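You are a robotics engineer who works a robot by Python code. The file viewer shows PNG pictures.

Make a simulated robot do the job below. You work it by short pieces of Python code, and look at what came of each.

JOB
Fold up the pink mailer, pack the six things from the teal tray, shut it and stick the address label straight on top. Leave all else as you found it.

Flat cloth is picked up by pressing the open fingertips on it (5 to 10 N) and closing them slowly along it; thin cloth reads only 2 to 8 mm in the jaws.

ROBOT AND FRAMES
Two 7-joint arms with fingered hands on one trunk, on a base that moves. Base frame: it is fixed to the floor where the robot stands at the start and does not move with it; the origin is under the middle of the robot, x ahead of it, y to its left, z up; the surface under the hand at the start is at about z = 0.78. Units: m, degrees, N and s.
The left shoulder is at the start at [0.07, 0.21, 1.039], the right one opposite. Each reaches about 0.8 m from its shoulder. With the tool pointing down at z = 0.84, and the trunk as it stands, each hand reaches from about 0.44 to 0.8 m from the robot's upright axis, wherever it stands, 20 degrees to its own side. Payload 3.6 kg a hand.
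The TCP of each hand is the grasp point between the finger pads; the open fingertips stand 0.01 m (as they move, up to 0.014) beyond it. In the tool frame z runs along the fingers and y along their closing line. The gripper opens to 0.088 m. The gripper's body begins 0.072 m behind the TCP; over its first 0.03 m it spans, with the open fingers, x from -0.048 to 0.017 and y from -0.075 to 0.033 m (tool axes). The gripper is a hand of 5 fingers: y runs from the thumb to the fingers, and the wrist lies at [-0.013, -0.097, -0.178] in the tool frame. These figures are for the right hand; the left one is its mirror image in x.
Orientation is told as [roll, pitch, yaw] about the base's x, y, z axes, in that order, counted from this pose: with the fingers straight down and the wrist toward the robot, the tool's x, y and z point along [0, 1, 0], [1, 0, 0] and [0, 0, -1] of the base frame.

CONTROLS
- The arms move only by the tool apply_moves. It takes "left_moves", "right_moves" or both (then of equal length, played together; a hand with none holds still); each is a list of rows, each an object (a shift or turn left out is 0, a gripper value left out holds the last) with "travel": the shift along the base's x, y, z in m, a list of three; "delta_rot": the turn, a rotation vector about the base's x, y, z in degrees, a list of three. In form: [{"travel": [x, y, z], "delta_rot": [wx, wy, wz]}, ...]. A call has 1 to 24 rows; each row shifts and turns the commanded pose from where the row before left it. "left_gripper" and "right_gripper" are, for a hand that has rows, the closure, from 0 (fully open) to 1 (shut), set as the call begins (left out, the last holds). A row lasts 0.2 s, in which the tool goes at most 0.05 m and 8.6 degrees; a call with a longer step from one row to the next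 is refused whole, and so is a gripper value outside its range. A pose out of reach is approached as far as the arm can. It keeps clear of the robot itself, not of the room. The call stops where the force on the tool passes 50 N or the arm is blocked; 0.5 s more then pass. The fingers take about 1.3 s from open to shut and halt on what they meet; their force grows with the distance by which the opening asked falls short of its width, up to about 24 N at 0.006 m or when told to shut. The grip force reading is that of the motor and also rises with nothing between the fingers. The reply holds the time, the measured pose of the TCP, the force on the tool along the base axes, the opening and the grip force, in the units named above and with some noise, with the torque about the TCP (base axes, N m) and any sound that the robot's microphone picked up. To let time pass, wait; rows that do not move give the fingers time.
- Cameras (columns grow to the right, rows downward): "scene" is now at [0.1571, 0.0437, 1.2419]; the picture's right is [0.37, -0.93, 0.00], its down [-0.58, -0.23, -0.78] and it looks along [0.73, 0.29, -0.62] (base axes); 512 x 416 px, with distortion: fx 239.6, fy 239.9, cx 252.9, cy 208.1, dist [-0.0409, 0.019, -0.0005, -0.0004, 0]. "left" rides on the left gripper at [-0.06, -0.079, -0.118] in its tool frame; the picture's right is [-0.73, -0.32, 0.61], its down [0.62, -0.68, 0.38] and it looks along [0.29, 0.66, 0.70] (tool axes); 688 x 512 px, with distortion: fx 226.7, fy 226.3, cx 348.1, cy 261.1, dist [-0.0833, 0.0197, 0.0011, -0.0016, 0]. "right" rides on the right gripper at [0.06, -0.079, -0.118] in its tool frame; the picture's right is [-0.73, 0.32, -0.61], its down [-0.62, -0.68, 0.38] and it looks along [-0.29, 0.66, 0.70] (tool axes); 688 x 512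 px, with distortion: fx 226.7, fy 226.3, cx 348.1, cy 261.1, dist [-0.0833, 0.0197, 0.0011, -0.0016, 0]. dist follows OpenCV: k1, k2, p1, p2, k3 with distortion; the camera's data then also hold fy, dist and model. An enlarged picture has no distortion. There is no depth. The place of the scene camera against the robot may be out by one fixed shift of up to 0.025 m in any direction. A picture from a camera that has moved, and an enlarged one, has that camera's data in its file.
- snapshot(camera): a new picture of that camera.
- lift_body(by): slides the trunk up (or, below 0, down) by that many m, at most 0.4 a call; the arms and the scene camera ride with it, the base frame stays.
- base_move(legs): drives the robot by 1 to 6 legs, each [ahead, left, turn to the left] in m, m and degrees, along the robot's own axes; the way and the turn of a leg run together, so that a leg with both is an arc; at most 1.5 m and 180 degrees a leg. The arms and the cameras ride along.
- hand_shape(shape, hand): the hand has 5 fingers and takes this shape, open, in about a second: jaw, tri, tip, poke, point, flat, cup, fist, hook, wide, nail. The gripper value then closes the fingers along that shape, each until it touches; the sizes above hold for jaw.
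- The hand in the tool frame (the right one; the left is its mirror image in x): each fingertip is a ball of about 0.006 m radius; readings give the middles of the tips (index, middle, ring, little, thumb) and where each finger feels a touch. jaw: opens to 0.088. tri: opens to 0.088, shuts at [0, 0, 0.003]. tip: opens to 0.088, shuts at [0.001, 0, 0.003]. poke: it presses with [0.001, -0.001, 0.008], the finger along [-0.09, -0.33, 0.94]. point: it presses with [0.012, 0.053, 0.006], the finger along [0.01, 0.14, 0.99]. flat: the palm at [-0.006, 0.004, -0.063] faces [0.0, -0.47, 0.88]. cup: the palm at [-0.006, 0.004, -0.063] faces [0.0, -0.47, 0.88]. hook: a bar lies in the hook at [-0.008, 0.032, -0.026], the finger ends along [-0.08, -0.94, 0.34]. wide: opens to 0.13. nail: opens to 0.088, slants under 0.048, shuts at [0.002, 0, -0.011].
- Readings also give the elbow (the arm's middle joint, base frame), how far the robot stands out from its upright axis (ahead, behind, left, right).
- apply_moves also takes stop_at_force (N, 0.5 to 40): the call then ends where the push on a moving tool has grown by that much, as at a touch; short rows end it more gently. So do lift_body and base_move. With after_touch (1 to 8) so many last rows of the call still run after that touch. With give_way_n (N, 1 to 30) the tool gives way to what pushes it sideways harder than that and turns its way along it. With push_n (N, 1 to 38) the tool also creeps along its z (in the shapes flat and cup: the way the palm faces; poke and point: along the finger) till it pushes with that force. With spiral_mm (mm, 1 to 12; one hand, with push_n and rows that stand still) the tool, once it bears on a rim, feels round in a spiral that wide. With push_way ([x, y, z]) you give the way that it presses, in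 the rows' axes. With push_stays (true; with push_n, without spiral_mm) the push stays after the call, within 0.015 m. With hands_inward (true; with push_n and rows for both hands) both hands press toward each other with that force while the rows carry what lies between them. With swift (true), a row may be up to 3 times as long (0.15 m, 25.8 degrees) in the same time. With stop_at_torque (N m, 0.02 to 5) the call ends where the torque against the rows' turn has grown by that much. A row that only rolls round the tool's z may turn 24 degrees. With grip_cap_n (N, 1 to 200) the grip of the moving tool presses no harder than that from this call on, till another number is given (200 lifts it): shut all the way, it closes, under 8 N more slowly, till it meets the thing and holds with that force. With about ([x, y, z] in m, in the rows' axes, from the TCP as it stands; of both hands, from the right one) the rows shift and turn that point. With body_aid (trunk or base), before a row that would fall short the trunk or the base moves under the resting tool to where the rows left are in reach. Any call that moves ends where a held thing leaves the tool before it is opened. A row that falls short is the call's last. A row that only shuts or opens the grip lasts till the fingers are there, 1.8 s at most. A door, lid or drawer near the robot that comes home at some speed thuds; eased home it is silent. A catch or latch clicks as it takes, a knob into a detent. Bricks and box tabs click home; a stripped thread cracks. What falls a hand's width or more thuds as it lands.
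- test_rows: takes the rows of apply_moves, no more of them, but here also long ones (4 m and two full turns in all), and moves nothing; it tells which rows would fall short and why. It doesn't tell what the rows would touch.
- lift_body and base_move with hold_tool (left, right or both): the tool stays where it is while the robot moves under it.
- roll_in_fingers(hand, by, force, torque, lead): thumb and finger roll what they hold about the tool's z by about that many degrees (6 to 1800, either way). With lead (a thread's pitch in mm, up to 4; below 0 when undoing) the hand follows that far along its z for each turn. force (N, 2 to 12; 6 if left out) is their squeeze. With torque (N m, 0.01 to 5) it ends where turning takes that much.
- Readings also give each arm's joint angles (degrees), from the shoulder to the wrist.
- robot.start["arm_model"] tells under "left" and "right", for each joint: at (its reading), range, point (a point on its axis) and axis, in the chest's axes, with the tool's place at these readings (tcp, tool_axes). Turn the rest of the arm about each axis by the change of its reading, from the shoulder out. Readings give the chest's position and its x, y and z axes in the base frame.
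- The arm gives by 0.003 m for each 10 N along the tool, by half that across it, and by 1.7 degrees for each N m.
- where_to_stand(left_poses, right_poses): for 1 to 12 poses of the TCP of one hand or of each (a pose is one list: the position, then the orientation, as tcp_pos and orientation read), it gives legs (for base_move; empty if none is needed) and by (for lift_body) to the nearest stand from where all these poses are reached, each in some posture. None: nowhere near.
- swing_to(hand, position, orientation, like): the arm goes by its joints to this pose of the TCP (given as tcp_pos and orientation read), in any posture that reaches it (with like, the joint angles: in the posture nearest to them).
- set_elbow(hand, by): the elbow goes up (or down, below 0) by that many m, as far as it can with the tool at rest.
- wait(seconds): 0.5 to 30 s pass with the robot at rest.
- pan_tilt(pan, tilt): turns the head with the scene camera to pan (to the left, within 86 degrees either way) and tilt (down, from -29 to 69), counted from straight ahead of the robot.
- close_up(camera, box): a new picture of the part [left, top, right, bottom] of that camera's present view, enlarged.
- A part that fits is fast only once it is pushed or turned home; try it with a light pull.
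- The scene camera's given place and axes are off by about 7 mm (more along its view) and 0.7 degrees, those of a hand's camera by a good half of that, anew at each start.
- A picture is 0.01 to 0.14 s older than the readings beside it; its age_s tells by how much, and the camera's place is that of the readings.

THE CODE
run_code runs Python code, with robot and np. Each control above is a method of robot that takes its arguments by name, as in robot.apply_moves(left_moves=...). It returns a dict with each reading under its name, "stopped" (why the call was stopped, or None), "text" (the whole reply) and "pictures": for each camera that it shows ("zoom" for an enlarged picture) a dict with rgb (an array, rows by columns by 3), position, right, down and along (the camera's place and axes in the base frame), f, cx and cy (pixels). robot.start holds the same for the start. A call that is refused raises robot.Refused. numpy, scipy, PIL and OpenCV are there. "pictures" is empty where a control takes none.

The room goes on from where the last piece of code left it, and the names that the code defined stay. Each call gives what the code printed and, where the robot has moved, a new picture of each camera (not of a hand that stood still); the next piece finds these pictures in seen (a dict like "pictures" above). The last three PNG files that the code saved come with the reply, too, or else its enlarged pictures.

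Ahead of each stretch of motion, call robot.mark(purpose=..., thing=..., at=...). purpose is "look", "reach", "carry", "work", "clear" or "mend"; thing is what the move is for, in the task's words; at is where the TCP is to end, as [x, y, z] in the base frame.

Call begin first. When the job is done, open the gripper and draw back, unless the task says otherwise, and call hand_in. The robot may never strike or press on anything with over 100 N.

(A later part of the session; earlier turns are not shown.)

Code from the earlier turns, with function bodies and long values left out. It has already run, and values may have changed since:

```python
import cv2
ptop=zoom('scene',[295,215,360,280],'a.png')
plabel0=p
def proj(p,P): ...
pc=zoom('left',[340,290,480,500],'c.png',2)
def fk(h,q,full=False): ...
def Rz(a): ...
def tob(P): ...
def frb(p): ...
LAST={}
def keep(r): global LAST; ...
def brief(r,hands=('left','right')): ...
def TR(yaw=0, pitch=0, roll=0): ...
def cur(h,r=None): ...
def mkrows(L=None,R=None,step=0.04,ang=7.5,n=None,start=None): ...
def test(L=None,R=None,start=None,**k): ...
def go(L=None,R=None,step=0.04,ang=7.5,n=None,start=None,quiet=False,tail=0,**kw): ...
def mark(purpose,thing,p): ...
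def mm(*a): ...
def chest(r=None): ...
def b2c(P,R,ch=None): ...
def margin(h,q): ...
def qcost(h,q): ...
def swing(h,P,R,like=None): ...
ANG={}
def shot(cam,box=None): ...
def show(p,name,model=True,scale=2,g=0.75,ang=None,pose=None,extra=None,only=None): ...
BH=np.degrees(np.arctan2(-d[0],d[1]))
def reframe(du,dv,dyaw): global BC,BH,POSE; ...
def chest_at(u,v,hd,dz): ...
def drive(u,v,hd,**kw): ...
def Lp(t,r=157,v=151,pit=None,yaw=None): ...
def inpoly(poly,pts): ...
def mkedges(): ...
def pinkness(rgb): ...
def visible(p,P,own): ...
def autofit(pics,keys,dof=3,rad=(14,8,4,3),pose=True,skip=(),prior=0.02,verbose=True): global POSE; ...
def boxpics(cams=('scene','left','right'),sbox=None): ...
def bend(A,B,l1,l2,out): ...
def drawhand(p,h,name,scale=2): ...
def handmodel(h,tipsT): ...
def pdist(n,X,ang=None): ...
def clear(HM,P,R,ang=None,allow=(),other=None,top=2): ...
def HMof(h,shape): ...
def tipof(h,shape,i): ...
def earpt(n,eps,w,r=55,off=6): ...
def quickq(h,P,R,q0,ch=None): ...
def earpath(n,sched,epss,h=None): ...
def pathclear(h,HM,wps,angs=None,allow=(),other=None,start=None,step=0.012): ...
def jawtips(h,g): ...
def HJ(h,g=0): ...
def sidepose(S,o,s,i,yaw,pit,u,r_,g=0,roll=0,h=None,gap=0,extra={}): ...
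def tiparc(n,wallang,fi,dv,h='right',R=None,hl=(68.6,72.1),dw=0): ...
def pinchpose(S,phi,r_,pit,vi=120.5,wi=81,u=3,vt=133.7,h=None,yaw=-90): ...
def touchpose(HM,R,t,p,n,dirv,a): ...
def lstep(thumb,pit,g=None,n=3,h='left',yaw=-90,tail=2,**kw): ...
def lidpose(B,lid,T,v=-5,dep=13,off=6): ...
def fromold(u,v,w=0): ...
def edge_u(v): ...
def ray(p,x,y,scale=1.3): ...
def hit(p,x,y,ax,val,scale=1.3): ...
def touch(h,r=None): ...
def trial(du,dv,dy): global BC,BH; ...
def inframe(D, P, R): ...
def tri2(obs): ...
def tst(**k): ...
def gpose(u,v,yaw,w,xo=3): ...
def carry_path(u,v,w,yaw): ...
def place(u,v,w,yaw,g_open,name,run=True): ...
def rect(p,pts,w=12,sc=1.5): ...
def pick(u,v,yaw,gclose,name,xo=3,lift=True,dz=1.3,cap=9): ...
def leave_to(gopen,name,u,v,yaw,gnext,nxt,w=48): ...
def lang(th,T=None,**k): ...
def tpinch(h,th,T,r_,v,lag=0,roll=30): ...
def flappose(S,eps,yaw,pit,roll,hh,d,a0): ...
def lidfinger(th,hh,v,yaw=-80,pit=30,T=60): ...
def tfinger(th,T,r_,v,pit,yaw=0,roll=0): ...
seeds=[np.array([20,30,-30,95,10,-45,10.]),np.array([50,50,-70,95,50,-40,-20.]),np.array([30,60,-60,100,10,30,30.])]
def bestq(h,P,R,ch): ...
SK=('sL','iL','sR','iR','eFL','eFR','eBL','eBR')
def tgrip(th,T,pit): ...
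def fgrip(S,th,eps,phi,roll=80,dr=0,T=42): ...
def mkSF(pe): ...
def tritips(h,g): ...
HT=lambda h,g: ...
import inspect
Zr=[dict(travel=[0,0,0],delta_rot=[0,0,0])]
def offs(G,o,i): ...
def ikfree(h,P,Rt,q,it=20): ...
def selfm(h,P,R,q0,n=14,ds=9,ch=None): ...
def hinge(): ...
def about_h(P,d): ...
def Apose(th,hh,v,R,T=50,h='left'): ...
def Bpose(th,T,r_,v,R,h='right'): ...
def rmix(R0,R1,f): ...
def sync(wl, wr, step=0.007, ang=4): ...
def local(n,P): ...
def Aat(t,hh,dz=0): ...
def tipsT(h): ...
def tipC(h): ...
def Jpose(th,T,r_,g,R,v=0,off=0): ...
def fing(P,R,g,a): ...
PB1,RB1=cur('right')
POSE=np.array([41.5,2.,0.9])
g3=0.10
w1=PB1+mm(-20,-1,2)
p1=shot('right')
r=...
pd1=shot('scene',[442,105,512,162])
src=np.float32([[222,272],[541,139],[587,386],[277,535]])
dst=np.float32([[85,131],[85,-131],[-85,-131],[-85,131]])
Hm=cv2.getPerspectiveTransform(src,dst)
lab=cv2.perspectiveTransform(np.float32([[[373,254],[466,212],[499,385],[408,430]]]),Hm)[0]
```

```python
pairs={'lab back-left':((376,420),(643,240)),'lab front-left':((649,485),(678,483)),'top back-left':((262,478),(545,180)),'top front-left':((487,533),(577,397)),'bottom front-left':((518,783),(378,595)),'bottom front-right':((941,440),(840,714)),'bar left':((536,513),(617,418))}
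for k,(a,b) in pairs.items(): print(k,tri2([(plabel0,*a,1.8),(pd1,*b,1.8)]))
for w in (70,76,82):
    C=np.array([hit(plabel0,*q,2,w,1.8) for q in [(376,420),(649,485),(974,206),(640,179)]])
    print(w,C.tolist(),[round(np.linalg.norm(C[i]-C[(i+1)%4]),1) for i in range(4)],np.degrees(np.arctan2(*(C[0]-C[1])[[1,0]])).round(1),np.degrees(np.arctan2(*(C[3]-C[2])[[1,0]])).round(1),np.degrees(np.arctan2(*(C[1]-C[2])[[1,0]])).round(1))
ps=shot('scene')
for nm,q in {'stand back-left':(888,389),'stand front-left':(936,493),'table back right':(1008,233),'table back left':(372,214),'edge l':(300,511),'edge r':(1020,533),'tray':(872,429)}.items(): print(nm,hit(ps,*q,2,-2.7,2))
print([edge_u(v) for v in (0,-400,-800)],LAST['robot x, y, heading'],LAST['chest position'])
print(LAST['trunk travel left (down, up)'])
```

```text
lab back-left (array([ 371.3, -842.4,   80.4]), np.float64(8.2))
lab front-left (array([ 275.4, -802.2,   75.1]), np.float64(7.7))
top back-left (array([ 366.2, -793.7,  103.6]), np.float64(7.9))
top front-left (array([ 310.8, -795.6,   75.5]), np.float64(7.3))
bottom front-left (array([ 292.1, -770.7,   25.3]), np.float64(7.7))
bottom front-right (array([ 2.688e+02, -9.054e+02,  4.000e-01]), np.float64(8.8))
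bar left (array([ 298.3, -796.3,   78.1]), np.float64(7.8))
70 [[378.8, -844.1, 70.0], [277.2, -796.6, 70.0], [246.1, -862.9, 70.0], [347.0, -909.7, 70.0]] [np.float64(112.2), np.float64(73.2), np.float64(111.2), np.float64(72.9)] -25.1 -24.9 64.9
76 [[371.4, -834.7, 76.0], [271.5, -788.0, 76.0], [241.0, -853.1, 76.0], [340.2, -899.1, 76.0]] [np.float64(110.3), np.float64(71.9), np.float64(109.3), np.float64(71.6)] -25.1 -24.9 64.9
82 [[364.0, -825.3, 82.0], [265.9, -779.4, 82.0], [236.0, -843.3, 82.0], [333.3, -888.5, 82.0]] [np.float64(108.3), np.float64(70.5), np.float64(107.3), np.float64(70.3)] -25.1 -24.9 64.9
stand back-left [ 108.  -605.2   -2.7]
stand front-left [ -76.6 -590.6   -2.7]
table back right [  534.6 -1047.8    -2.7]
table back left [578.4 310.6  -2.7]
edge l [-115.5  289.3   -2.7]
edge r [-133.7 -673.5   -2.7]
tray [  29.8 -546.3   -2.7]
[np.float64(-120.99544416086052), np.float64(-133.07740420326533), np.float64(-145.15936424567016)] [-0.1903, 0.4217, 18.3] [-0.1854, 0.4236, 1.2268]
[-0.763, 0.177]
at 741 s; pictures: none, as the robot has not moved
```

```python
for k in ['S0','L0','pb','pc','ptop','pS','pR','pL','S5','Sn','ps2','pr1','pr2','pr3','pr4','pr5','S0c']:
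    p_=globals()[k];W=frb(mm(0,-750,120));d=W-p_['position']
    print(k,(tob(p_['position'])*1000).round(0),p_['rgb'].shape[:2],round(p_['f']),proj(p_,W[None]).round(0) if d@p_['along']>0 else None)
show(robot.start['pictures']['scene'],'a.png',scale=2,model=False)
show(robot.start['pictures']['right'],'b.png',scale=1.5,model=False)
show(pc,'c.png',scale=1.5,model=False)
```

```text
S0 [-313. -470.  459.] (416, 512) 240 [[413. 253.]]
L0 [ -46. -303.  414.] (512, 688) 227 [[884. -85.]]
pb [ -35. -489.  166.] (510, 688) 783 None
pc [ -45. -303.  414.] (510, 688) 498 [[1201. -715.]]
ptop [-329. -541.  465.] (416, 512) 1517 [[-240.  125.]]
pS [-213.   59.  586.] (416, 512) 549 [[1050.  175.]]
pR [-140.  -36.  137.] (510, 688) 250 [[1164. 1082.]]
pL [ 61. 148. 134.] (510, 688) 224 [[215.  30.]]
S5 [-303.   63.  588.] (416, 512) 353 [[713.  99.]]
Sn [-418.   46.  587.] (416, 512) 240 [[552. 180.]]
ps2 [-234. -100.  607.] (416, 512) 981 [[966. 332.]]
pr1 [-161. -196.  268.] (510, 688) 910 [[1692. 3548.]]
pr2 [-161. -196.  268.] (510, 688) 1004 [[1779. 3558.]]
pr3 [  -4. -323.  268.] (510, 688) 924 [[2030. 8584.]]
pr4 [  -4. -323.  268.] (510, 688) 1224 [[ 3091. 11640.]]
pr5 [ 156. -401.  172.] (510, 688) 750 None
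S0c [-312. -460.  444.] (416, 512) 240 [[424. 249.]]
at 741 s; pictures: a.png, b.png, c.png
```

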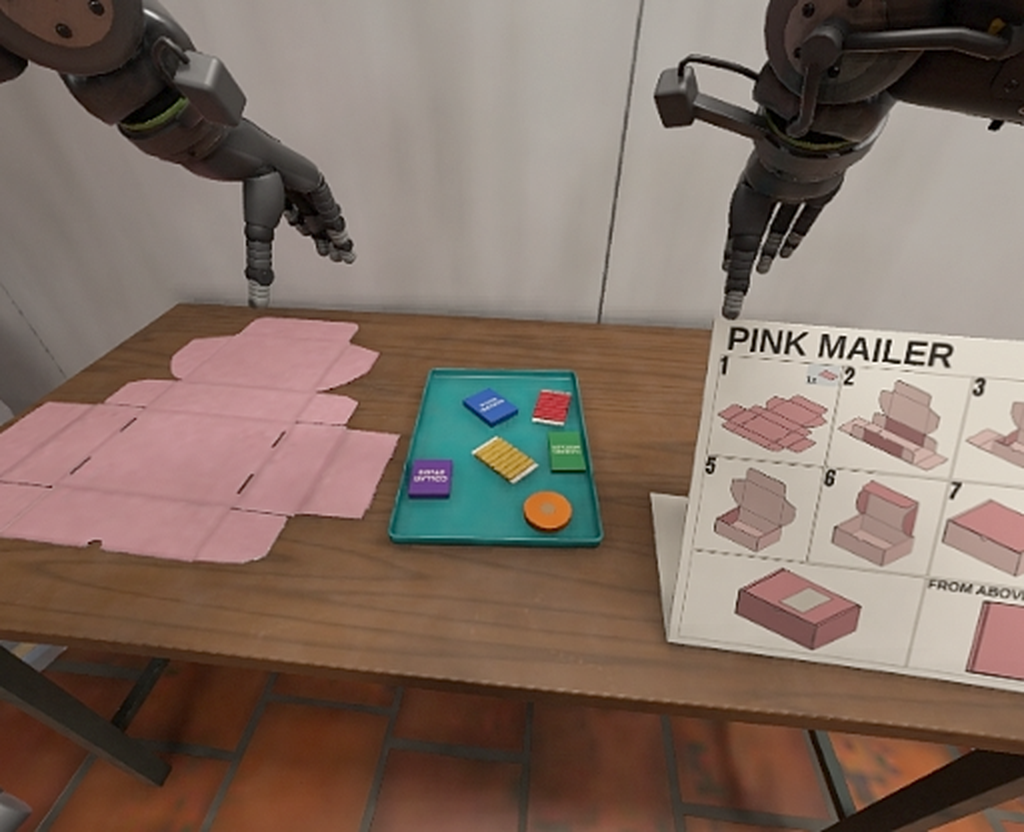

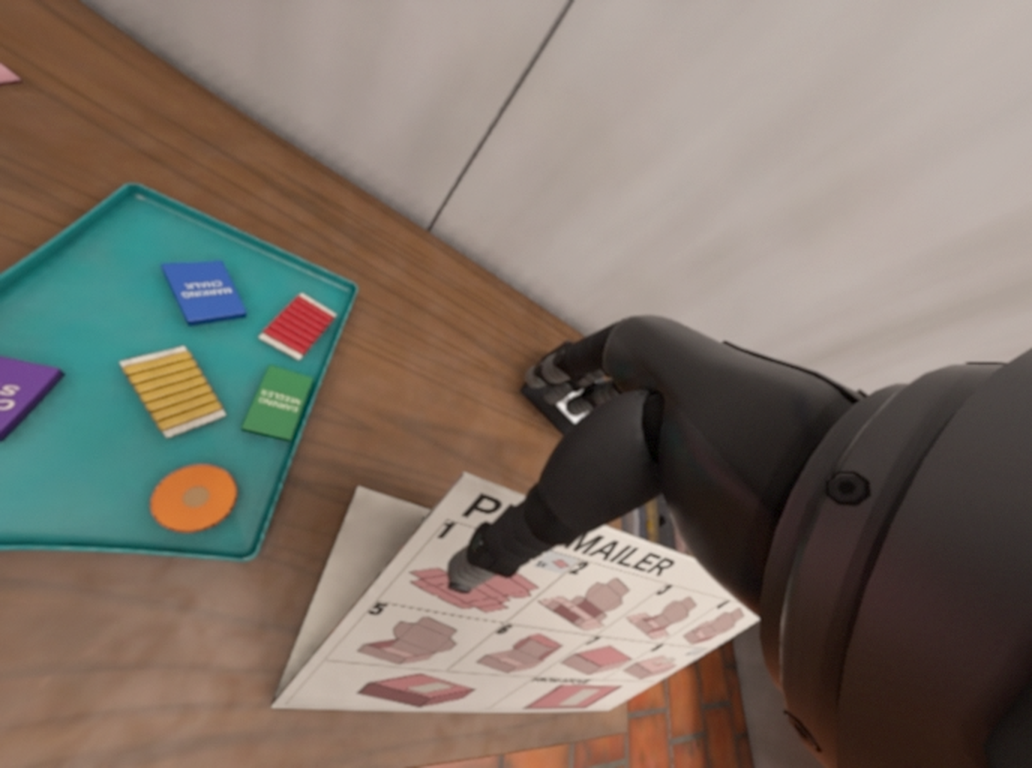

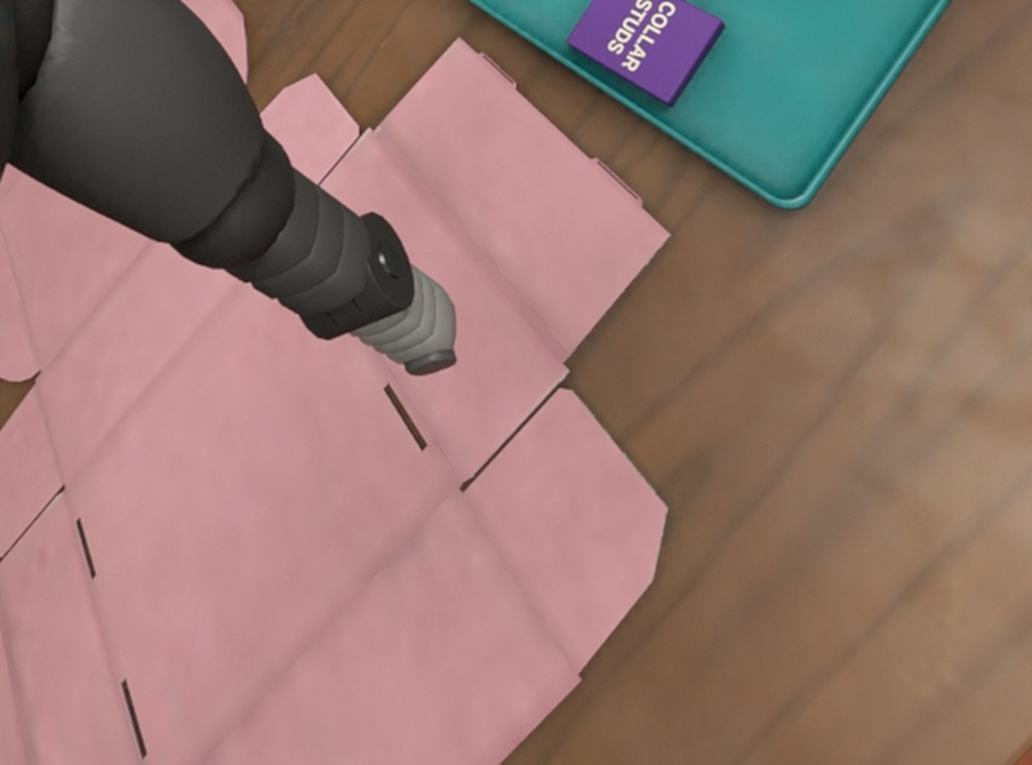

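```python
sS=robot.start['pictures']['scene'];sR=robot.start['pictures']['right']
TLc=tri2([(sS,714,319,2),(sR,465,473,1.5)]);BLc=tri2([(sS,667,642,2),(sR,272,708,1.5)]);print(TLc,BLc,tri2([(sS,650,493,2),(sR,358,487,1.5)]))
TRc=hit(sR,760,618,2,TLc[0][2],1.5);BRc=hit(sR,610,712,2,0,1.5);print(TRc,BRc)
print(seeds)
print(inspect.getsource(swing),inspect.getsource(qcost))
print(LAST['left_joint angles'],LAST['right_joint angles'],LAST['stands out'])
```

```text
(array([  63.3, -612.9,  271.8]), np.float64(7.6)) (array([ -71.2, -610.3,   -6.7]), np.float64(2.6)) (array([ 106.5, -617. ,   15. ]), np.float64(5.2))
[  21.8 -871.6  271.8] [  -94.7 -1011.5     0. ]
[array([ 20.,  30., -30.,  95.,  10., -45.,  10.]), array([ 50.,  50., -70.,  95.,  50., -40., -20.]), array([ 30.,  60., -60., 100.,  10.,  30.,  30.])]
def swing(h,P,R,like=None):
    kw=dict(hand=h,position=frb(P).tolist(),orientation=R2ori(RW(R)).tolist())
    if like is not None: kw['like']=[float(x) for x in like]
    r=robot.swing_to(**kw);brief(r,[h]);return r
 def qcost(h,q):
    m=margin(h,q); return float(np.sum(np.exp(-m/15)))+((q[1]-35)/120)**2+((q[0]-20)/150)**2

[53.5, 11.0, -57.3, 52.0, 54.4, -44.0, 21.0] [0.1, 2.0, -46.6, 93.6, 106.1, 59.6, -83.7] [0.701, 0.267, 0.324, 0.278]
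at 741 s; pictures: none, as the robot has not moved
```

```python
print('shelf',hit(ps,878,625,2,-783,2),hit(ps,1020,575,2,-783,2),'leg',hit(ps,400,610,2,-783,2),hit(sS,850,830,2,-783,2),hit(sS,820,735,2,-783,2))
a_,b_=np.meshgrid(np.linspace(0,1,28),np.linspace(0,1,16))
CB0,CB1,CT0,CT1=np.array([-73,-603,0.]),np.array([-97,-1015,0.]),np.array([65,-608,275.]),np.array([41,-1020,275.])
CARD=((CB0+(CB1-CB0)*a_[...,None])*(1-b_[...,None])+(CT0+(CT1-CT0)*a_[...,None])*b_[...,None]).reshape(-1,3)
CARD=np.vstack([CARD]+[np.linspace([108,v,0],[25,v,190],12) for v in np.arange(-660,-960,-30)])
def LR(psi,tilt=0): return TR(psi+180,-90+tilt,0)     # thumb on top, fingers below; tilt>0: nose down
print(LR(-70).round(2))
def armpts(h,q,ch):
    c,C=ch;pp=fk(h,q,True)[2];return np.array([tob(c+C@pp[i])*1000 for i in (1,3,5)])
def armclear(h,q,ch):
    s,e,w=armpts(h,q,ch);X=np.vstack([np.linspace(s,e,15),np.linspace(e,w,15)])
    return np.linalg.norm(X[:,None]-CARD,axis=2).min()-50
LABH=-25.;LN=np.array([256,-820,76.]);la_=np.array([np.cos(np.radians(LABH)),np.sin(np.radians(LABH)),0])
PG=(LN+la_*9)/1000
sd=[np.array([30,20,-30,70,q5,q6,q7],float) for q5,q6,q7 in ((-90,-20,-90),(90,20,90),(0,10,160),(0,-10,-160),(-90,20,-90),(90,-20,90))]
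for (u,v,hd,dz) in ((-390,-400,-45,-0.1),(-390,-450,-45,-0.05),(-400,-480,-35,-0.05),(-400,-480,-45,0),(-390,-420,-55,-0.05)):
    ch=chest_at(u,v,hd,dz)
    for psi in (-55,-70):
        R=LR(psi);o=[]
        for s_ in sd:
            q=quickq('left',PG,R,s_,ch)
            if q is not None and not any(abs(q-x).max()<25 for x in o): o.append(q)
        for q in o: print((u,v,hd,dz),psi,q.round(0),'m',margin('left',q).min().round(0),'card',armclear('left',q,ch).round(0),'elbow',armpts('left',q,ch)[1].round(0))
```

```text
shelf [  -88.3 -1004.5  -783. ] [   52.4 -1473.6  -783. ] leg [ -66.  299. -783.] [  -30.2 -1141.   -783. ] [  137.5 -1155.5  -783. ]
[[-0.94 -0.    0.34]
 [-0.34  0.   -0.94]
 [ 0.   -1.   -0.  ]]
(-390, -400, -45, -0.1) -55 [  67.   27.  -81.   62.   36.  -34. -133.] m 39.0 card 41.0 elbow [  75. -410.  238.]
(-390, -400, -45, -0.1) -55 [ 42. -11.  13.  62.  -0. -51. 160.] m 12.0 card -16.0 elbow [ -69. -497.  140.]
(-390, -400, -45, -0.1) -55 [  52.   20.  -49.   62. -153.   43.   26.] m 11.0 card 39.0 elbow [  42. -414.  179.]
(-390, -400, -45, -0.1) -70 [  81.   28. -109.   57.   82.  -13. -164.] m 8.0 card 61.0 elbow [  90. -413.  290.]
(-390, -400, -45, -0.1) -70 [  92.   22. -137.   57.  146.   -1.  155.] m 10.0 card 44.0 elbow [  82. -441.  332.]
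(-390, -400, -45, -0.1) -70 [ 45.  10. -15.  57.  37. -50. 157.] m 15.0 card 50.0 elbow [   6. -436.  151.]
(-390, -400, -45, -0.1) -70 [  53.   23.  -47.   57. -126.   38.   -7.] m 38.0 card 67.0 elbow [  52. -404.  188.]
(-390, -450, -45, -0.05) -55 [  61.   34.  -82.   68.   27.  -30. -125.] m 47.0 card 37.0 elbow [  80. -418.  267.]
(-390, -450, -45, -0.05) -55 [ 33.  -7.  13.  68.   7. -50. 155.] m 16.0 card -26.0 elbow [ -80. -508.  154.]
(-390, -450, -45, -0.05) -55 [  40.   24.  -40.   68. -156.   40.   21.] m 8.0 card 31.0 elbow [  27. -421.  190.]
(-390, -450, -45, -0.05) -70 [  79.   33. -118.   63.   50.   -5. -130.] m 29.0 card 53.0 elbow [  98. -434.  332.]
(-390, -450, -45, -0.05) -70 [  85.   30. -130.   63.  146.    3.  144.] m 17.0 card 46.0 elbow [  97. -450.  352.]
(-390, -450, -45, -0.05) -70 [ 36.  16. -17.  63.  43. -45. 155.] m 17.0 card 45.0 elbow [   4. -437.  173.]
(-390, -450, -45, -0.05) -70 [  45.   30.  -48.   63. -123.   33.   -8.] m 41.0 card 62.0 elbow [  52. -407.  215.]
(-400, -480, -35, -0.05) -55 [  67.   22.  -93.   59.   36.  -24. -129.] m 43.0 card 22.0 elbow [  51. -432.  280.]
(-400, -480, -35, -0.05) -55 [ 37.  -8.   1.  59.  12. -46. 156.] m 15.0 card -25.0 elbow [ -77. -502.  171.]
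(-400, -480, -35, -0.05) -55 [  43.   11.  -36.   59. -153.   39.    5.] m 11.0 card 12.0 elbow [ -14. -445.  189.]
(-400, -480, -35, -0.05) -70 [  84.   17. -134.   52.   38.    6. -105.] m 13.0 card 28.0 elbow [  59. -463.  343.]
(-400, -480, -35, -0.05) -70 [  78.   21. -118.   52.  137.   -6.  143.] m 27.0 card 37.0 elbow [  61. -445.  321.]
(-400, -480, -35, -0.05) -70 [ 46.  12. -33.  52.  54. -40. 150.] m 22.0 card 36.0 elbow [  -1. -443.  202.]
(-400, -480, -35, -0.05) -70 [  53.   20.  -57.   52. -111.   31.  -21.] m 43.0 card 47.0 elbow [  27. -426.  231.]
(-400, -480, -45, 0) -55 [  56.   34.  -82.   63.   22.  -23. -121.] m 51.0 card 22.0 elbow [  62. -436.  296.]
(-400, -480, -45, 0) -55 [ 29.  -2.  12.  63.  15. -43. 151.] m 21.0 card -32.0 elbow [ -83. -511.  192.]
(-400, -480, -45, 0) -55 [  32.   18.  -24.   63. -156.   35.    4.] m 8.0 card 7.0 elbow [ -17. -449.  208.]
(-400, -480, -45, 0) -70 [  71.   34. -113.   57.   11.    1.  -96.] m 34.0 card 39.0 elbow [  81. -453.  346.]
(-400, -480, -45, 0) -70 [  70.   34. -112.   57.  138.   -1.  135.] m 26.0 card 40.0 elbow [  80. -451.  344.]
(-400, -480, -45, 0) -70 [ 35.  22. -27.  57.  57. -35. 149.] m 23.0 card 35.0 elbow [   6. -441.  225.]
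(-400, -480, -45, 0) -70 [  72.   34. -116.   57.   61.    1. -144.] m 28.0 card 38.0 elbow [  81. -455.  350.]
(-400, -480, -45, 0) -70 [  44.   31.  -53.   57. -111.   24.  -19.] m 53.0 card 47.0 elbow [  40. -426.  260.]
(-390, -420, -55, -0.05) -55 [  55.   44.  -74.   73.   24.  -33. -122.] m 48.0 card 43.0 elbow [  94. -413.  262.]
(-390, -420, -55, -0.05) -55 [ 32.  -6.  26.  73.   5. -52. 151.] m 17.0 card -34.0 elbow [ -89. -521.  149.]
(-390, -420, -55, -0.05) -55 [  36.   34.  -38.   73. -157.   40.   30.] m 7.0 card 39.0 elbow [  50. -412.  195.]
(-390, -420, -55, -0.05) -70 [  73.   47. -107.   68.   43.  -10. -129.] m 40.0 card 63.0 elbow [ 114. -421.  322.]
(-390, -420, -55, -0.05) -70 [  88.   40. -135.   68.  148.    8.  145.] m 12.0 card 51.0 elbow [ 113. -455.  365.]
(-390, -420, -55, -0.05) -70 [ 30.  19.  -4.  68.  39. -49. 155.] m 17.0 card 46.0 elbow [   1. -439.  158.]
(-390, -420, -55, -0.05) -70 [  61.   47.  -84.   68.   56.  -17. -155.] m 17.0 card 69.0 elbow [ 106. -405.  287.]
(-390, -420, -55, -0.05) -70 [  38.   38.  -38.   68. -128.   34.   -3.] m 36.0 card 68.0 elbow [  64. -400.  209.]
at 741 s; pictures: none, as the robot has not moved
```

```python
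def qpose(h,q,ch=None):
    c,C=ch or chest();p,Rt=fk(h,q);return tob(c+C@p),Rz(-BH)@C@Rt
PL,RL=cur('left');PR,RR=cur('right');qL=np.array(LAST['left_joint angles']);qR=np.array(LAST['right_joint angles'])
print((qpose('left',qL)[0]-PL)*1000,np.abs(qpose('left',qL)[1]-RL).max())
L1=[(PL+mm(8,0,8),RL,0.4),(PL+mm(4,25,85),RL)]
R1=[(PR+mm(0,0,10),RR,0.3),(PR+mm(-22,-15,60),RR,0.7),(mm(-85,-90,170),RR)]
qL1=ikfree('left',*b2c(*L1[-1][:2]),qL);qR1=ikfree('right',*b2c(*R1[-1][:2]),qR)
PTL,RTL=mm(34,325,230),LR(-15);qL2=quickq('left',PTL,RTL,[60,40,-90,80,30,-20,-120.]);print(qL1.round(0),qL2.round(0))
PTR,RTR=mm(-100,-190,230),TR(40,20,0);qR2=quickq('right',PTR,RTR,[20,40,-40,110,20,-50,0.]);print(qR1.round(0),qR2.round(0))
def jpath(h,q0,q1,A,B,n=8):
    out=[];e0=A[0]-qpose(h,q0)[0];e1=B[0]-qpose(h,q1)[0]
    for s in np.linspace(0,1,n+1)[1:]:
        P,R=qpose(h,q0+(q1-q0)*s);out.append((P+e0*(1-s)+e1*s,R))
    out[-1]=B;return out
JL=jpath('left',qL1,qL2,L1[-1],(PTL,RTL));JR=jpath('right',qR1,qR2,R1[-1],(PTR,RTR))
for a,b in zip(JL,JR): print((a[0]*1000).round(0),a[1][:,2].round(2),'|',(b[0]*1000).round(0),b[1][:,2].round(2))
test(L=L1+JL,R=R1+JR)
```

```text
[-2.17032295  0.18747124  1.17127753] 0.004193602206566616
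[ 58.  18. -55.  64.  57. -55.  25.] [  49.   80.  -67.  116.   41.  -31. -136.]
[  -9.   13.  -41.  130.  121.   65. -108.] [  4.  71. -15. 138.  57. -41.  15.]
[143.  99. 146.] [ 0.08 -0.08 -0.99] | [ -61. -104.  226.] [ 0.86  0.13 -0.49]
[143. 158. 147.] [ 0.29  0.15 -0.95] | [ -58. -101.  275.] [ 0.91  0.3  -0.28]
[139. 211. 155.] [ 0.5   0.32 -0.81] | [-68. -88. 304.] [ 0.84  0.5  -0.19]
[130. 255. 168.] [ 0.7   0.39 -0.6 ] | [-85. -75. 309.] [ 0.71  0.66 -0.25]
[115. 289. 185.] [ 0.86  0.35 -0.37] | [-101.  -74.  294.] [ 0.55  0.72 -0.42]
[ 94. 311. 202.] [ 0.96  0.21 -0.18] | [-109.  -92.  267.] [ 0.42  0.65 -0.64]
[ 67. 323. 218.] [ 1.   -0.01 -0.04] | [-108. -132.  241.] [ 0.32  0.46 -0.82]
[ 34. 325. 230.] [ 0.97 -0.26 -0.  ] | [-100. -190.  230.] [ 0.26  0.22 -0.94]
right hand would fall short: row 11 (row 11: joint 3, 5 at its end (1 is at the shoulder); short by 0.04 m and 12.0 degrees; another posture of the arm reaches the last pose; with body_aid the robot looks for a place from which the rows are in reach)
left fingertips at the last pose, as now bent (base frame): [[0.237, 0.913, 1.013], [0.233, 0.899, 1.019], [0.191, 0.884, 1.019], [0.187, 0.874, 1.02], [0.23, 0.908, 0.998]]
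right fingertips at the last pose, as now bent (base frame): [[0.289, 0.418, 1.024], [0.301, 0.41, 1.025], [0.278, 0.347, 1.054], [0.285, 0.339, 1.058], [0.249, 0.34, 0.994]]
at 741 s; pictures: scene
```

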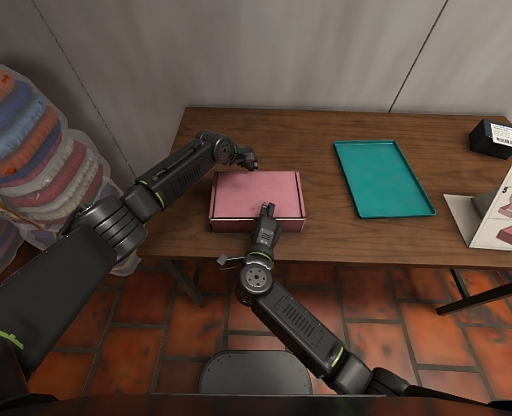

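```python
PTL,RTL=mm(80,310,210),LR(-15);qL2=quickq('left',PTL,RTL,[60,45,-100,70,40,-15,-125.]);print(qL2.round(0))
JL=jpath('left',qL1,qL2,L1[-1],(PTL,RTL))
print([(a[0]*1000).round(0) for a in JL])
print(pathclear('left',HT('left',0.7),L1[1:]+JL,lang(90,87,fL=90,fR=90),start=L1[0]))
print(tst(L=L1+JL,R=R1))
rl,nl=mkrows(L=L1+JL,step=0.035,ang=8);rr,nr=mkrows(R=R1,step=0.025);print(nl,nr)
Lr=rl['left_moves'];Rr_=rr['right_moves'];Rr_=Rr_+Zr*(len(Lr)-len(Rr_))
mark('clear','lid of the mailer',PTL)
k=int(np.ceil(len(Lr)/24));sz=int(np.ceil(len(Lr)/k))
for i in range(0,len(Lr),sz):
    r=keep(robot.apply_moves(left_moves=Lr[i:i+sz],right_moves=Rr_[i:i+sz],**({'left_gripper':0.7} if i+sz>=len(Lr) and k>1 else {})))
    if r['stopped']:break
brief(r,['left','right']);print(r['left_elbow'])
show(shot('scene',[170,130,350,276]),'a.png',scale=1.6,model=False)
```

```text
[  53.   70.  -71.  106.   41.  -31. -139.]
[array([144.,  91., 145.]), array([148., 144., 146.]), array([149., 192., 152.]), array([146., 233., 162.]), array([139., 265., 175.]), array([125., 288., 189.]), array([106., 303., 201.]), array([ 80., 310., 210.])]
[((-7, 't4', 'lid'), (np.float64(142.0), np.float64(15.0), np.float64(84.0))), ((-7, 't4', 'lid'), (np.float64(143.0), np.float64(11.0), np.float64(72.0))), ((5, 't4', 'lid'), (np.float64(141.0), np.float64(19.0), np.float64(95.0)))]
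every row is in reach
28 9
t 748.2 stopped: None base [-0.1903, 0.4217, 18.3]
  left uvw [ 80.3 310.6 210.6] ori [-8.5, 89.5, 174.7] F [-0.3 -0.   0.8] open 0.0104 grip 0.1 q [76.6, 70.8, -98.9, 106.3, 36.4, -26.8, -126.4]
  right uvw [-84.7 -90.2 171.1] ori [19.9, -39.0, -9.6] F [0.1 0.3 0.9] open 0.0791 grip 0.0 q [-8.3, 13.8, -41.7, 130.0, 121.4, 66.5, -107.8]
    left joints allow a turn about the tool's z of : [130.0, -10.0]
    right joints allow a turn about the tool's z of : [40.0, -70.0]
[-0.1589, 0.9499, 1.1938]
at 749 s; pictures: scene, right, left, a.png
```

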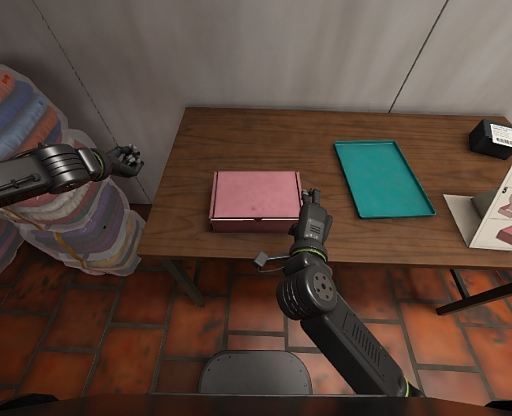

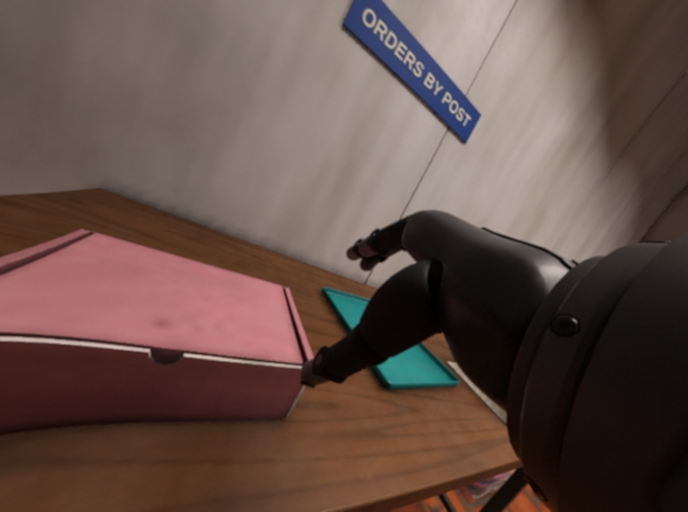

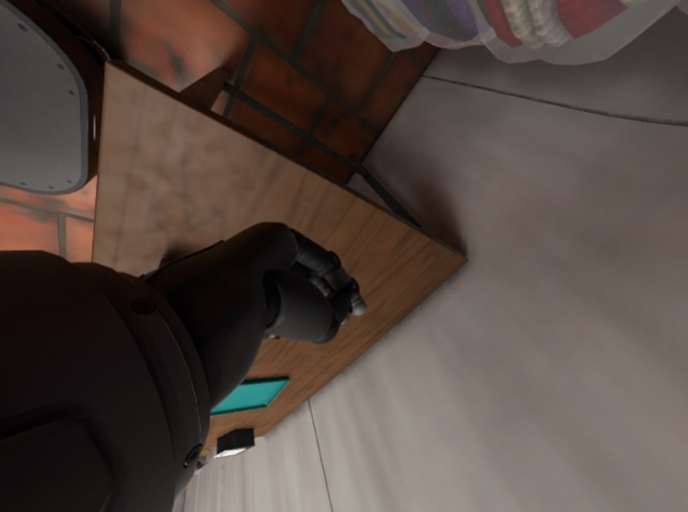

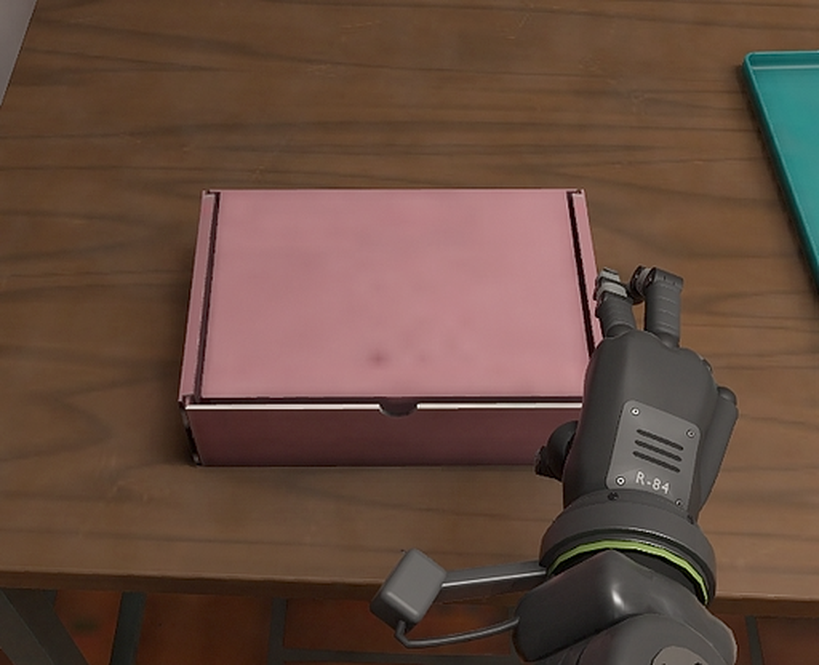

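```python
print(LAST['left_fingertips'])
pics=boxpics(sbox=[170,130,350,276]);ANG.update(lid=95,T=88)
autofit([pics[0],pics[2]],['lid'],3,rad=(8,5,4,3),prior=0.05,skip=tuple(SK)+('T','fL','fR'))
x,y,h=LAST['robot x, y, heading'];B0=tob([x,y,0])*1000;B0[2]=0;h0=h-BH
ch=chest();pts=[]
for hh in ('left','right'):
    s,e,w=armpts(hh,np.array(LAST[hh+'_joint angles']),ch);P,R=cur(hh);HM=handmodel(hh,tipsT(hh))
    pts.append((np.vstack([np.linspace(s,e,10),np.linspace(e,w,10),P*1000+HM[0][::3]@R.T]),np.r_[np.full(20,50),HM[1][::3]]))
U,V,HD=-390,-420,-55
dh=HD-h0;d=(np.array([U,V,0])-B0)@Rz(h0+dh/2)*(np.radians(dh)/2)/np.sin(np.radians(dh)/2)
for s in np.linspace(0.4,1,7):
    a=dh*s;Bs=B0+Rz(h0+a/2)@d*s*np.sin(np.radians(a)/2)/(np.radians(a)/2)
    print(round(s,1),Bs.round(0),[int((np.linalg.norm((Bs+(X-B0)@Rz(a).T)[:,None]-CARD,axis=2).min(1)-r_).min()) for X,r_ in pts],'max u',int((Bs+(pts[0][0]-B0)@Rz(a).T)[:,0].max()))
```

```text
[[-0.0061, -0.002, -0.0027], [0.0083, -0.0002, -0.005], [0.0214, -0.0056, -0.0475], [0.0306, -0.0072, -0.0528], [-0.0005, 0.0107, -0.0066]]
pose [39.9  3.9  1.3] {'lid': (98.2, 8)} med px 0.8 n 93
0.4 [-422. -152.    0.] [535, 177] max u 257
0.5 [-406. -195.    0.] [443, 110] max u 277
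0.6 [-394. -239.    0.] [353, 66] max u 286
0.7 [-387. -284.    0.] [267, 82] max u 285
0.8 [-383. -329.    0.] [189, 109] max u 273
0.9 [-385. -375.    0.] [109, 141] max u 250
1.0 [-390. -420.    0.] [36, 176] max u 230
at 752 s; pictures: 1067_zoom.png
```

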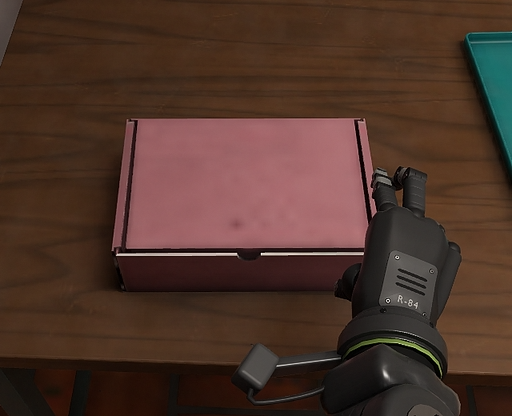

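```python
U,V,HD=-375,-430,-50
ch2=chest_at(U,V,HD,0);q=quickq('left',PG,LR(-70),[73,40,-107,60,43,-10,-129.],ch2);print(q.round(0),armclear('left',q,ch2),armpts('left',q,ch2).round(0))
dh=HD-h0;d=(np.array([U,V,0])-B0)@Rz(h0+dh/2)*(np.radians(dh)/2)/np.sin(np.radians(dh)/2);mn=[999,999]
for s in np.linspace(0.4,1,13):
    a=dh*s;Bs=B0+Rz(h0+a/2)@d*s*np.sin(np.radians(a)/2)/(np.radians(a)/2)
    mn=np.minimum(mn,[int((np.linalg.norm((Bs+(X-B0)@Rz(a).T)[:,None]-CARD,axis=2).min(1)-r_).min()) for X,r_ in pts])
print(mn)
mark('reach','address label',PG)
r=keep(robot.hand_shape(shape='tri',hand='left'));print(r['left_fingertips'],r['left_opening'])
```

```text
[  67.   36. -105.   59.   31.   -6. -119.] 54.960724008720305 [[-170. -350.  446.]
 [ 106. -434.  337.]
 [ 192. -661.  173.]]
[75 50]
[[-0.0073, 0.0483, 0.0035], [0.0078, 0.0482, 0.0033], [0.0214, -0.0056, -0.0475], [0.0306, -0.0072, -0.0528], [-0.0003, -0.0475, 0.0021]] 0.082
at 753 s; pictures: scene, left
```

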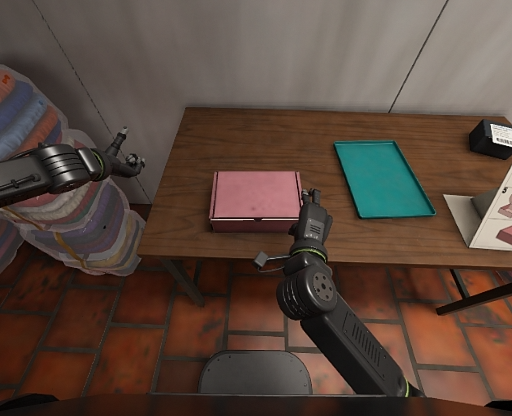

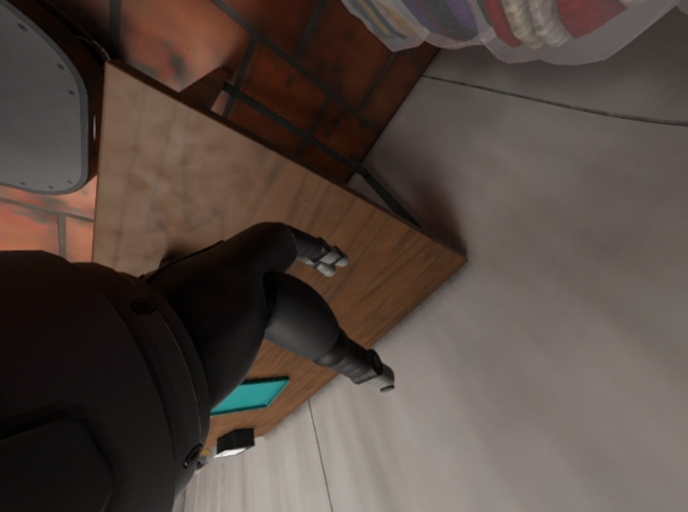

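```python
BOXP=POSE.copy()
r=drive(U,V,HD);brief(r,['left','right'])
def zoomat(cam,P,half):
    p=shot(cam);c=proj(p,frb(P)[None])[0];H,W=p['rgb'].shape[:2];hx=half;hy=half*H/W
    x0=min(max(c[0]-hx,0),W-2*hx);y0=min(max(c[1]-hy,0),H-2*hy)
    return shot(cam,[int(x0),int(y0),int(x0+2*hx),int(y0+2*hy)])
zs=zoomat('scene',mm(295,-835,70),48);zl=zoomat('left',mm(295,-835,70),130)
show(zs,'a.png',scale=2,model=False);show(zl,'b.png',scale=1.5,model=False,g=0.6)
```

```text
robot at [-379. -433.] -50.2 None
t 756.4 stopped: None base [0.0824, 0.0589, -32.0]
  left uvw [ 247.1 -694.5  210.9] ori [-5.0, 89.5, 127.7] F [ 0.2 -0.8  0.3] open 0.0871 grip 0.1 q [76.5, 70.9, -98.9, 106.4, 36.3, -26.8, -126.3]
  right uvw [-167.5 -823.1  170.5] ori [19.7, -39.1, -59.7] F [0.1 0.1 0.1] open 0.0791 grip 0.0 q [-8.3, 13.9, -41.8, 129.9, 121.1, 66.5, -107.8]
at 756 s; pictures: scene, right, left, a.png, b.png
```

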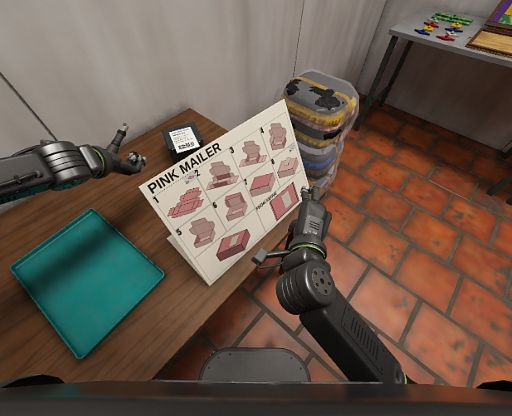

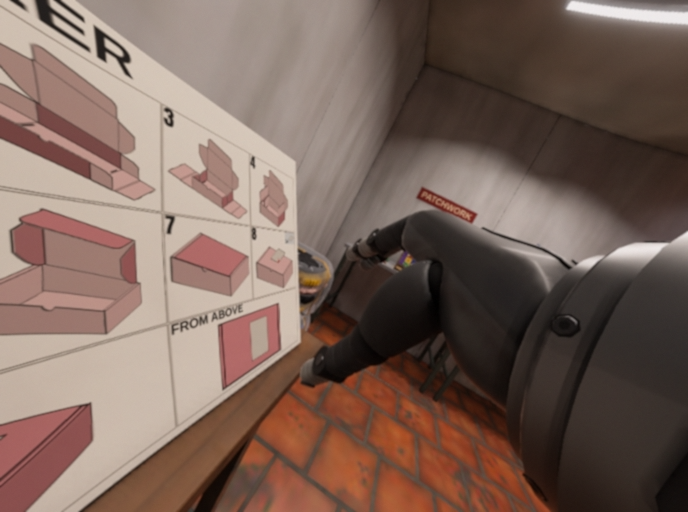

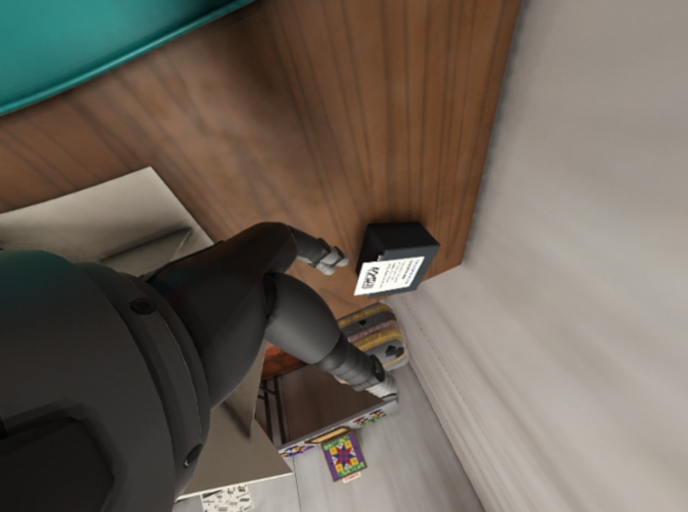

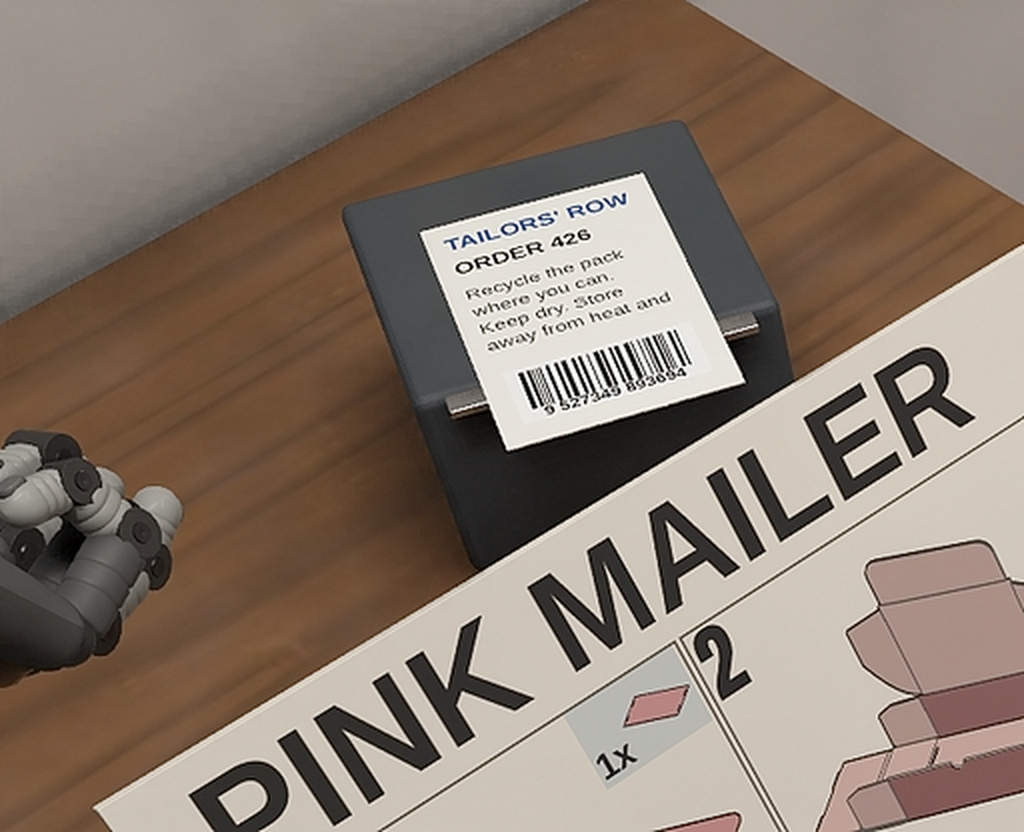

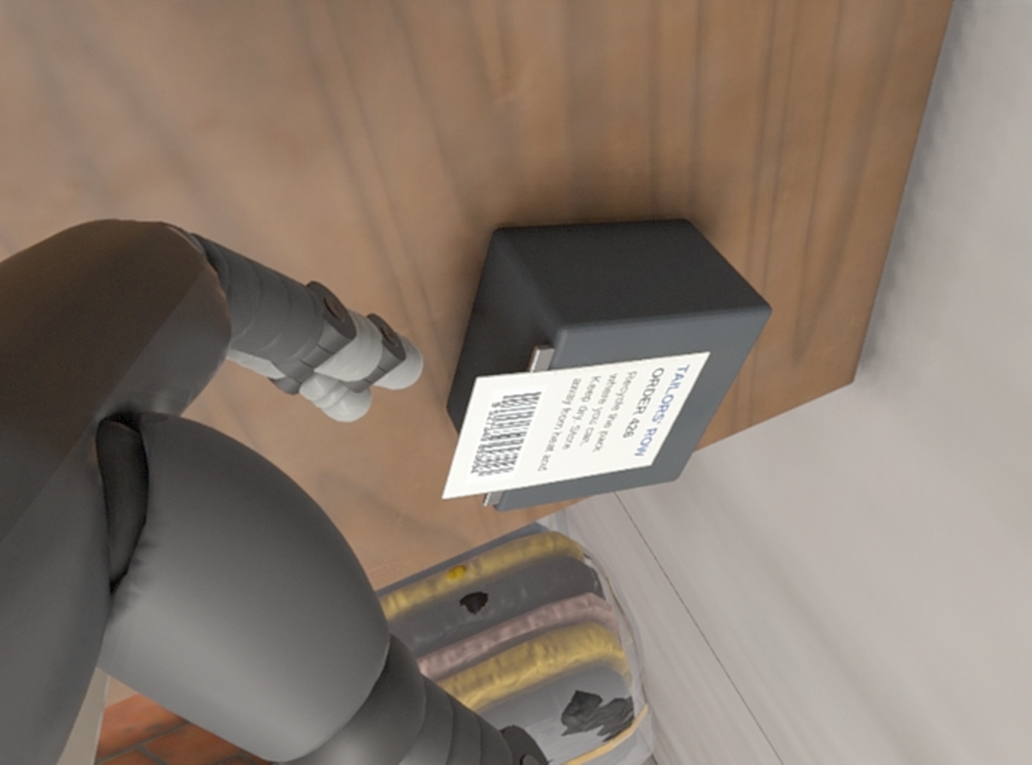

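```python
prs={'BL':((420,231),(710,352)),'BR':((643,173),(652,465)),'FR':((746,384),(443,498)),'FL':((508,450),(476,377)),'barL front':((450,410),(535,347)),'topFL':((420,398),(560,331)),'topBL':((344,212),(770,311)),'botFL':((476,568),(495,230))}
LC={}
for k,(a,b) in prs.items(): X,e=tri2([(zs,*a,2),(zl,*b,1.5)]);LC[k]=X;print(k,X,e)
wL=np.mean([LC[k][2] for k in ('BL','BR','FR','FL')])
for nm,p_,sc,i in (('scene',zs,2,0),('left',zl,1.5,1)):
    C={k:hit(p_,*prs[k][i],2,wL,sc) for k in prs};ax=(C['BL']+C['BR']-C['FL']-C['FR'])/2;Ln=np.linalg.norm(ax);ax/=Ln
    print(nm,'near mid',((C['FL']+C['FR'])/2).round(1),'len',Ln.round(1),'wid',np.linalg.norm(C['FL']-C['FR']).round(1),'head',np.degrees(np.arctan2(ax[1],ax[0])).round(1),'bar',((C['barL front']-C['FL'])@ax).round(1),'face',((C['topFL']-C['FL'])@ax).round(1))
z8=shot('right',[235,215,325,305]);show(z8,'a.png',scale=1.5,model=False,g=0.6)
z9=zoomat('scene',mm(-10,-950,140),36);show(z9,'b.png',scale=2,model=False)
```

```text
BL [ 388.4 -871.3   73.3] 1.8
BR [ 355.4 -939.1   74.5] 1.3
FR [ 251.5 -890.3   73.9] 1.5
FL [ 283.6 -821.8   73.5] 2.4
barL front [ 310.7 -821.2   73. ] 3.3
topFL [ 322.4 -818.7   72.7] 3.3
topBL [ 418.5 -862.8   71.5] 1.3
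botFL [ 322.3 -816.6    2.7] 2.3
scene near mid [ 269.8 -857.8   73.8] len 115.4 wid 75.5 head -25.1 bar 25.0 face 34.4
left near mid [ 266.6 -853.    73.8] len 115.2 wid 76.8 head -25.7 bar 22.6 face 31.5
at 756 s; pictures: a.png, b.png
```

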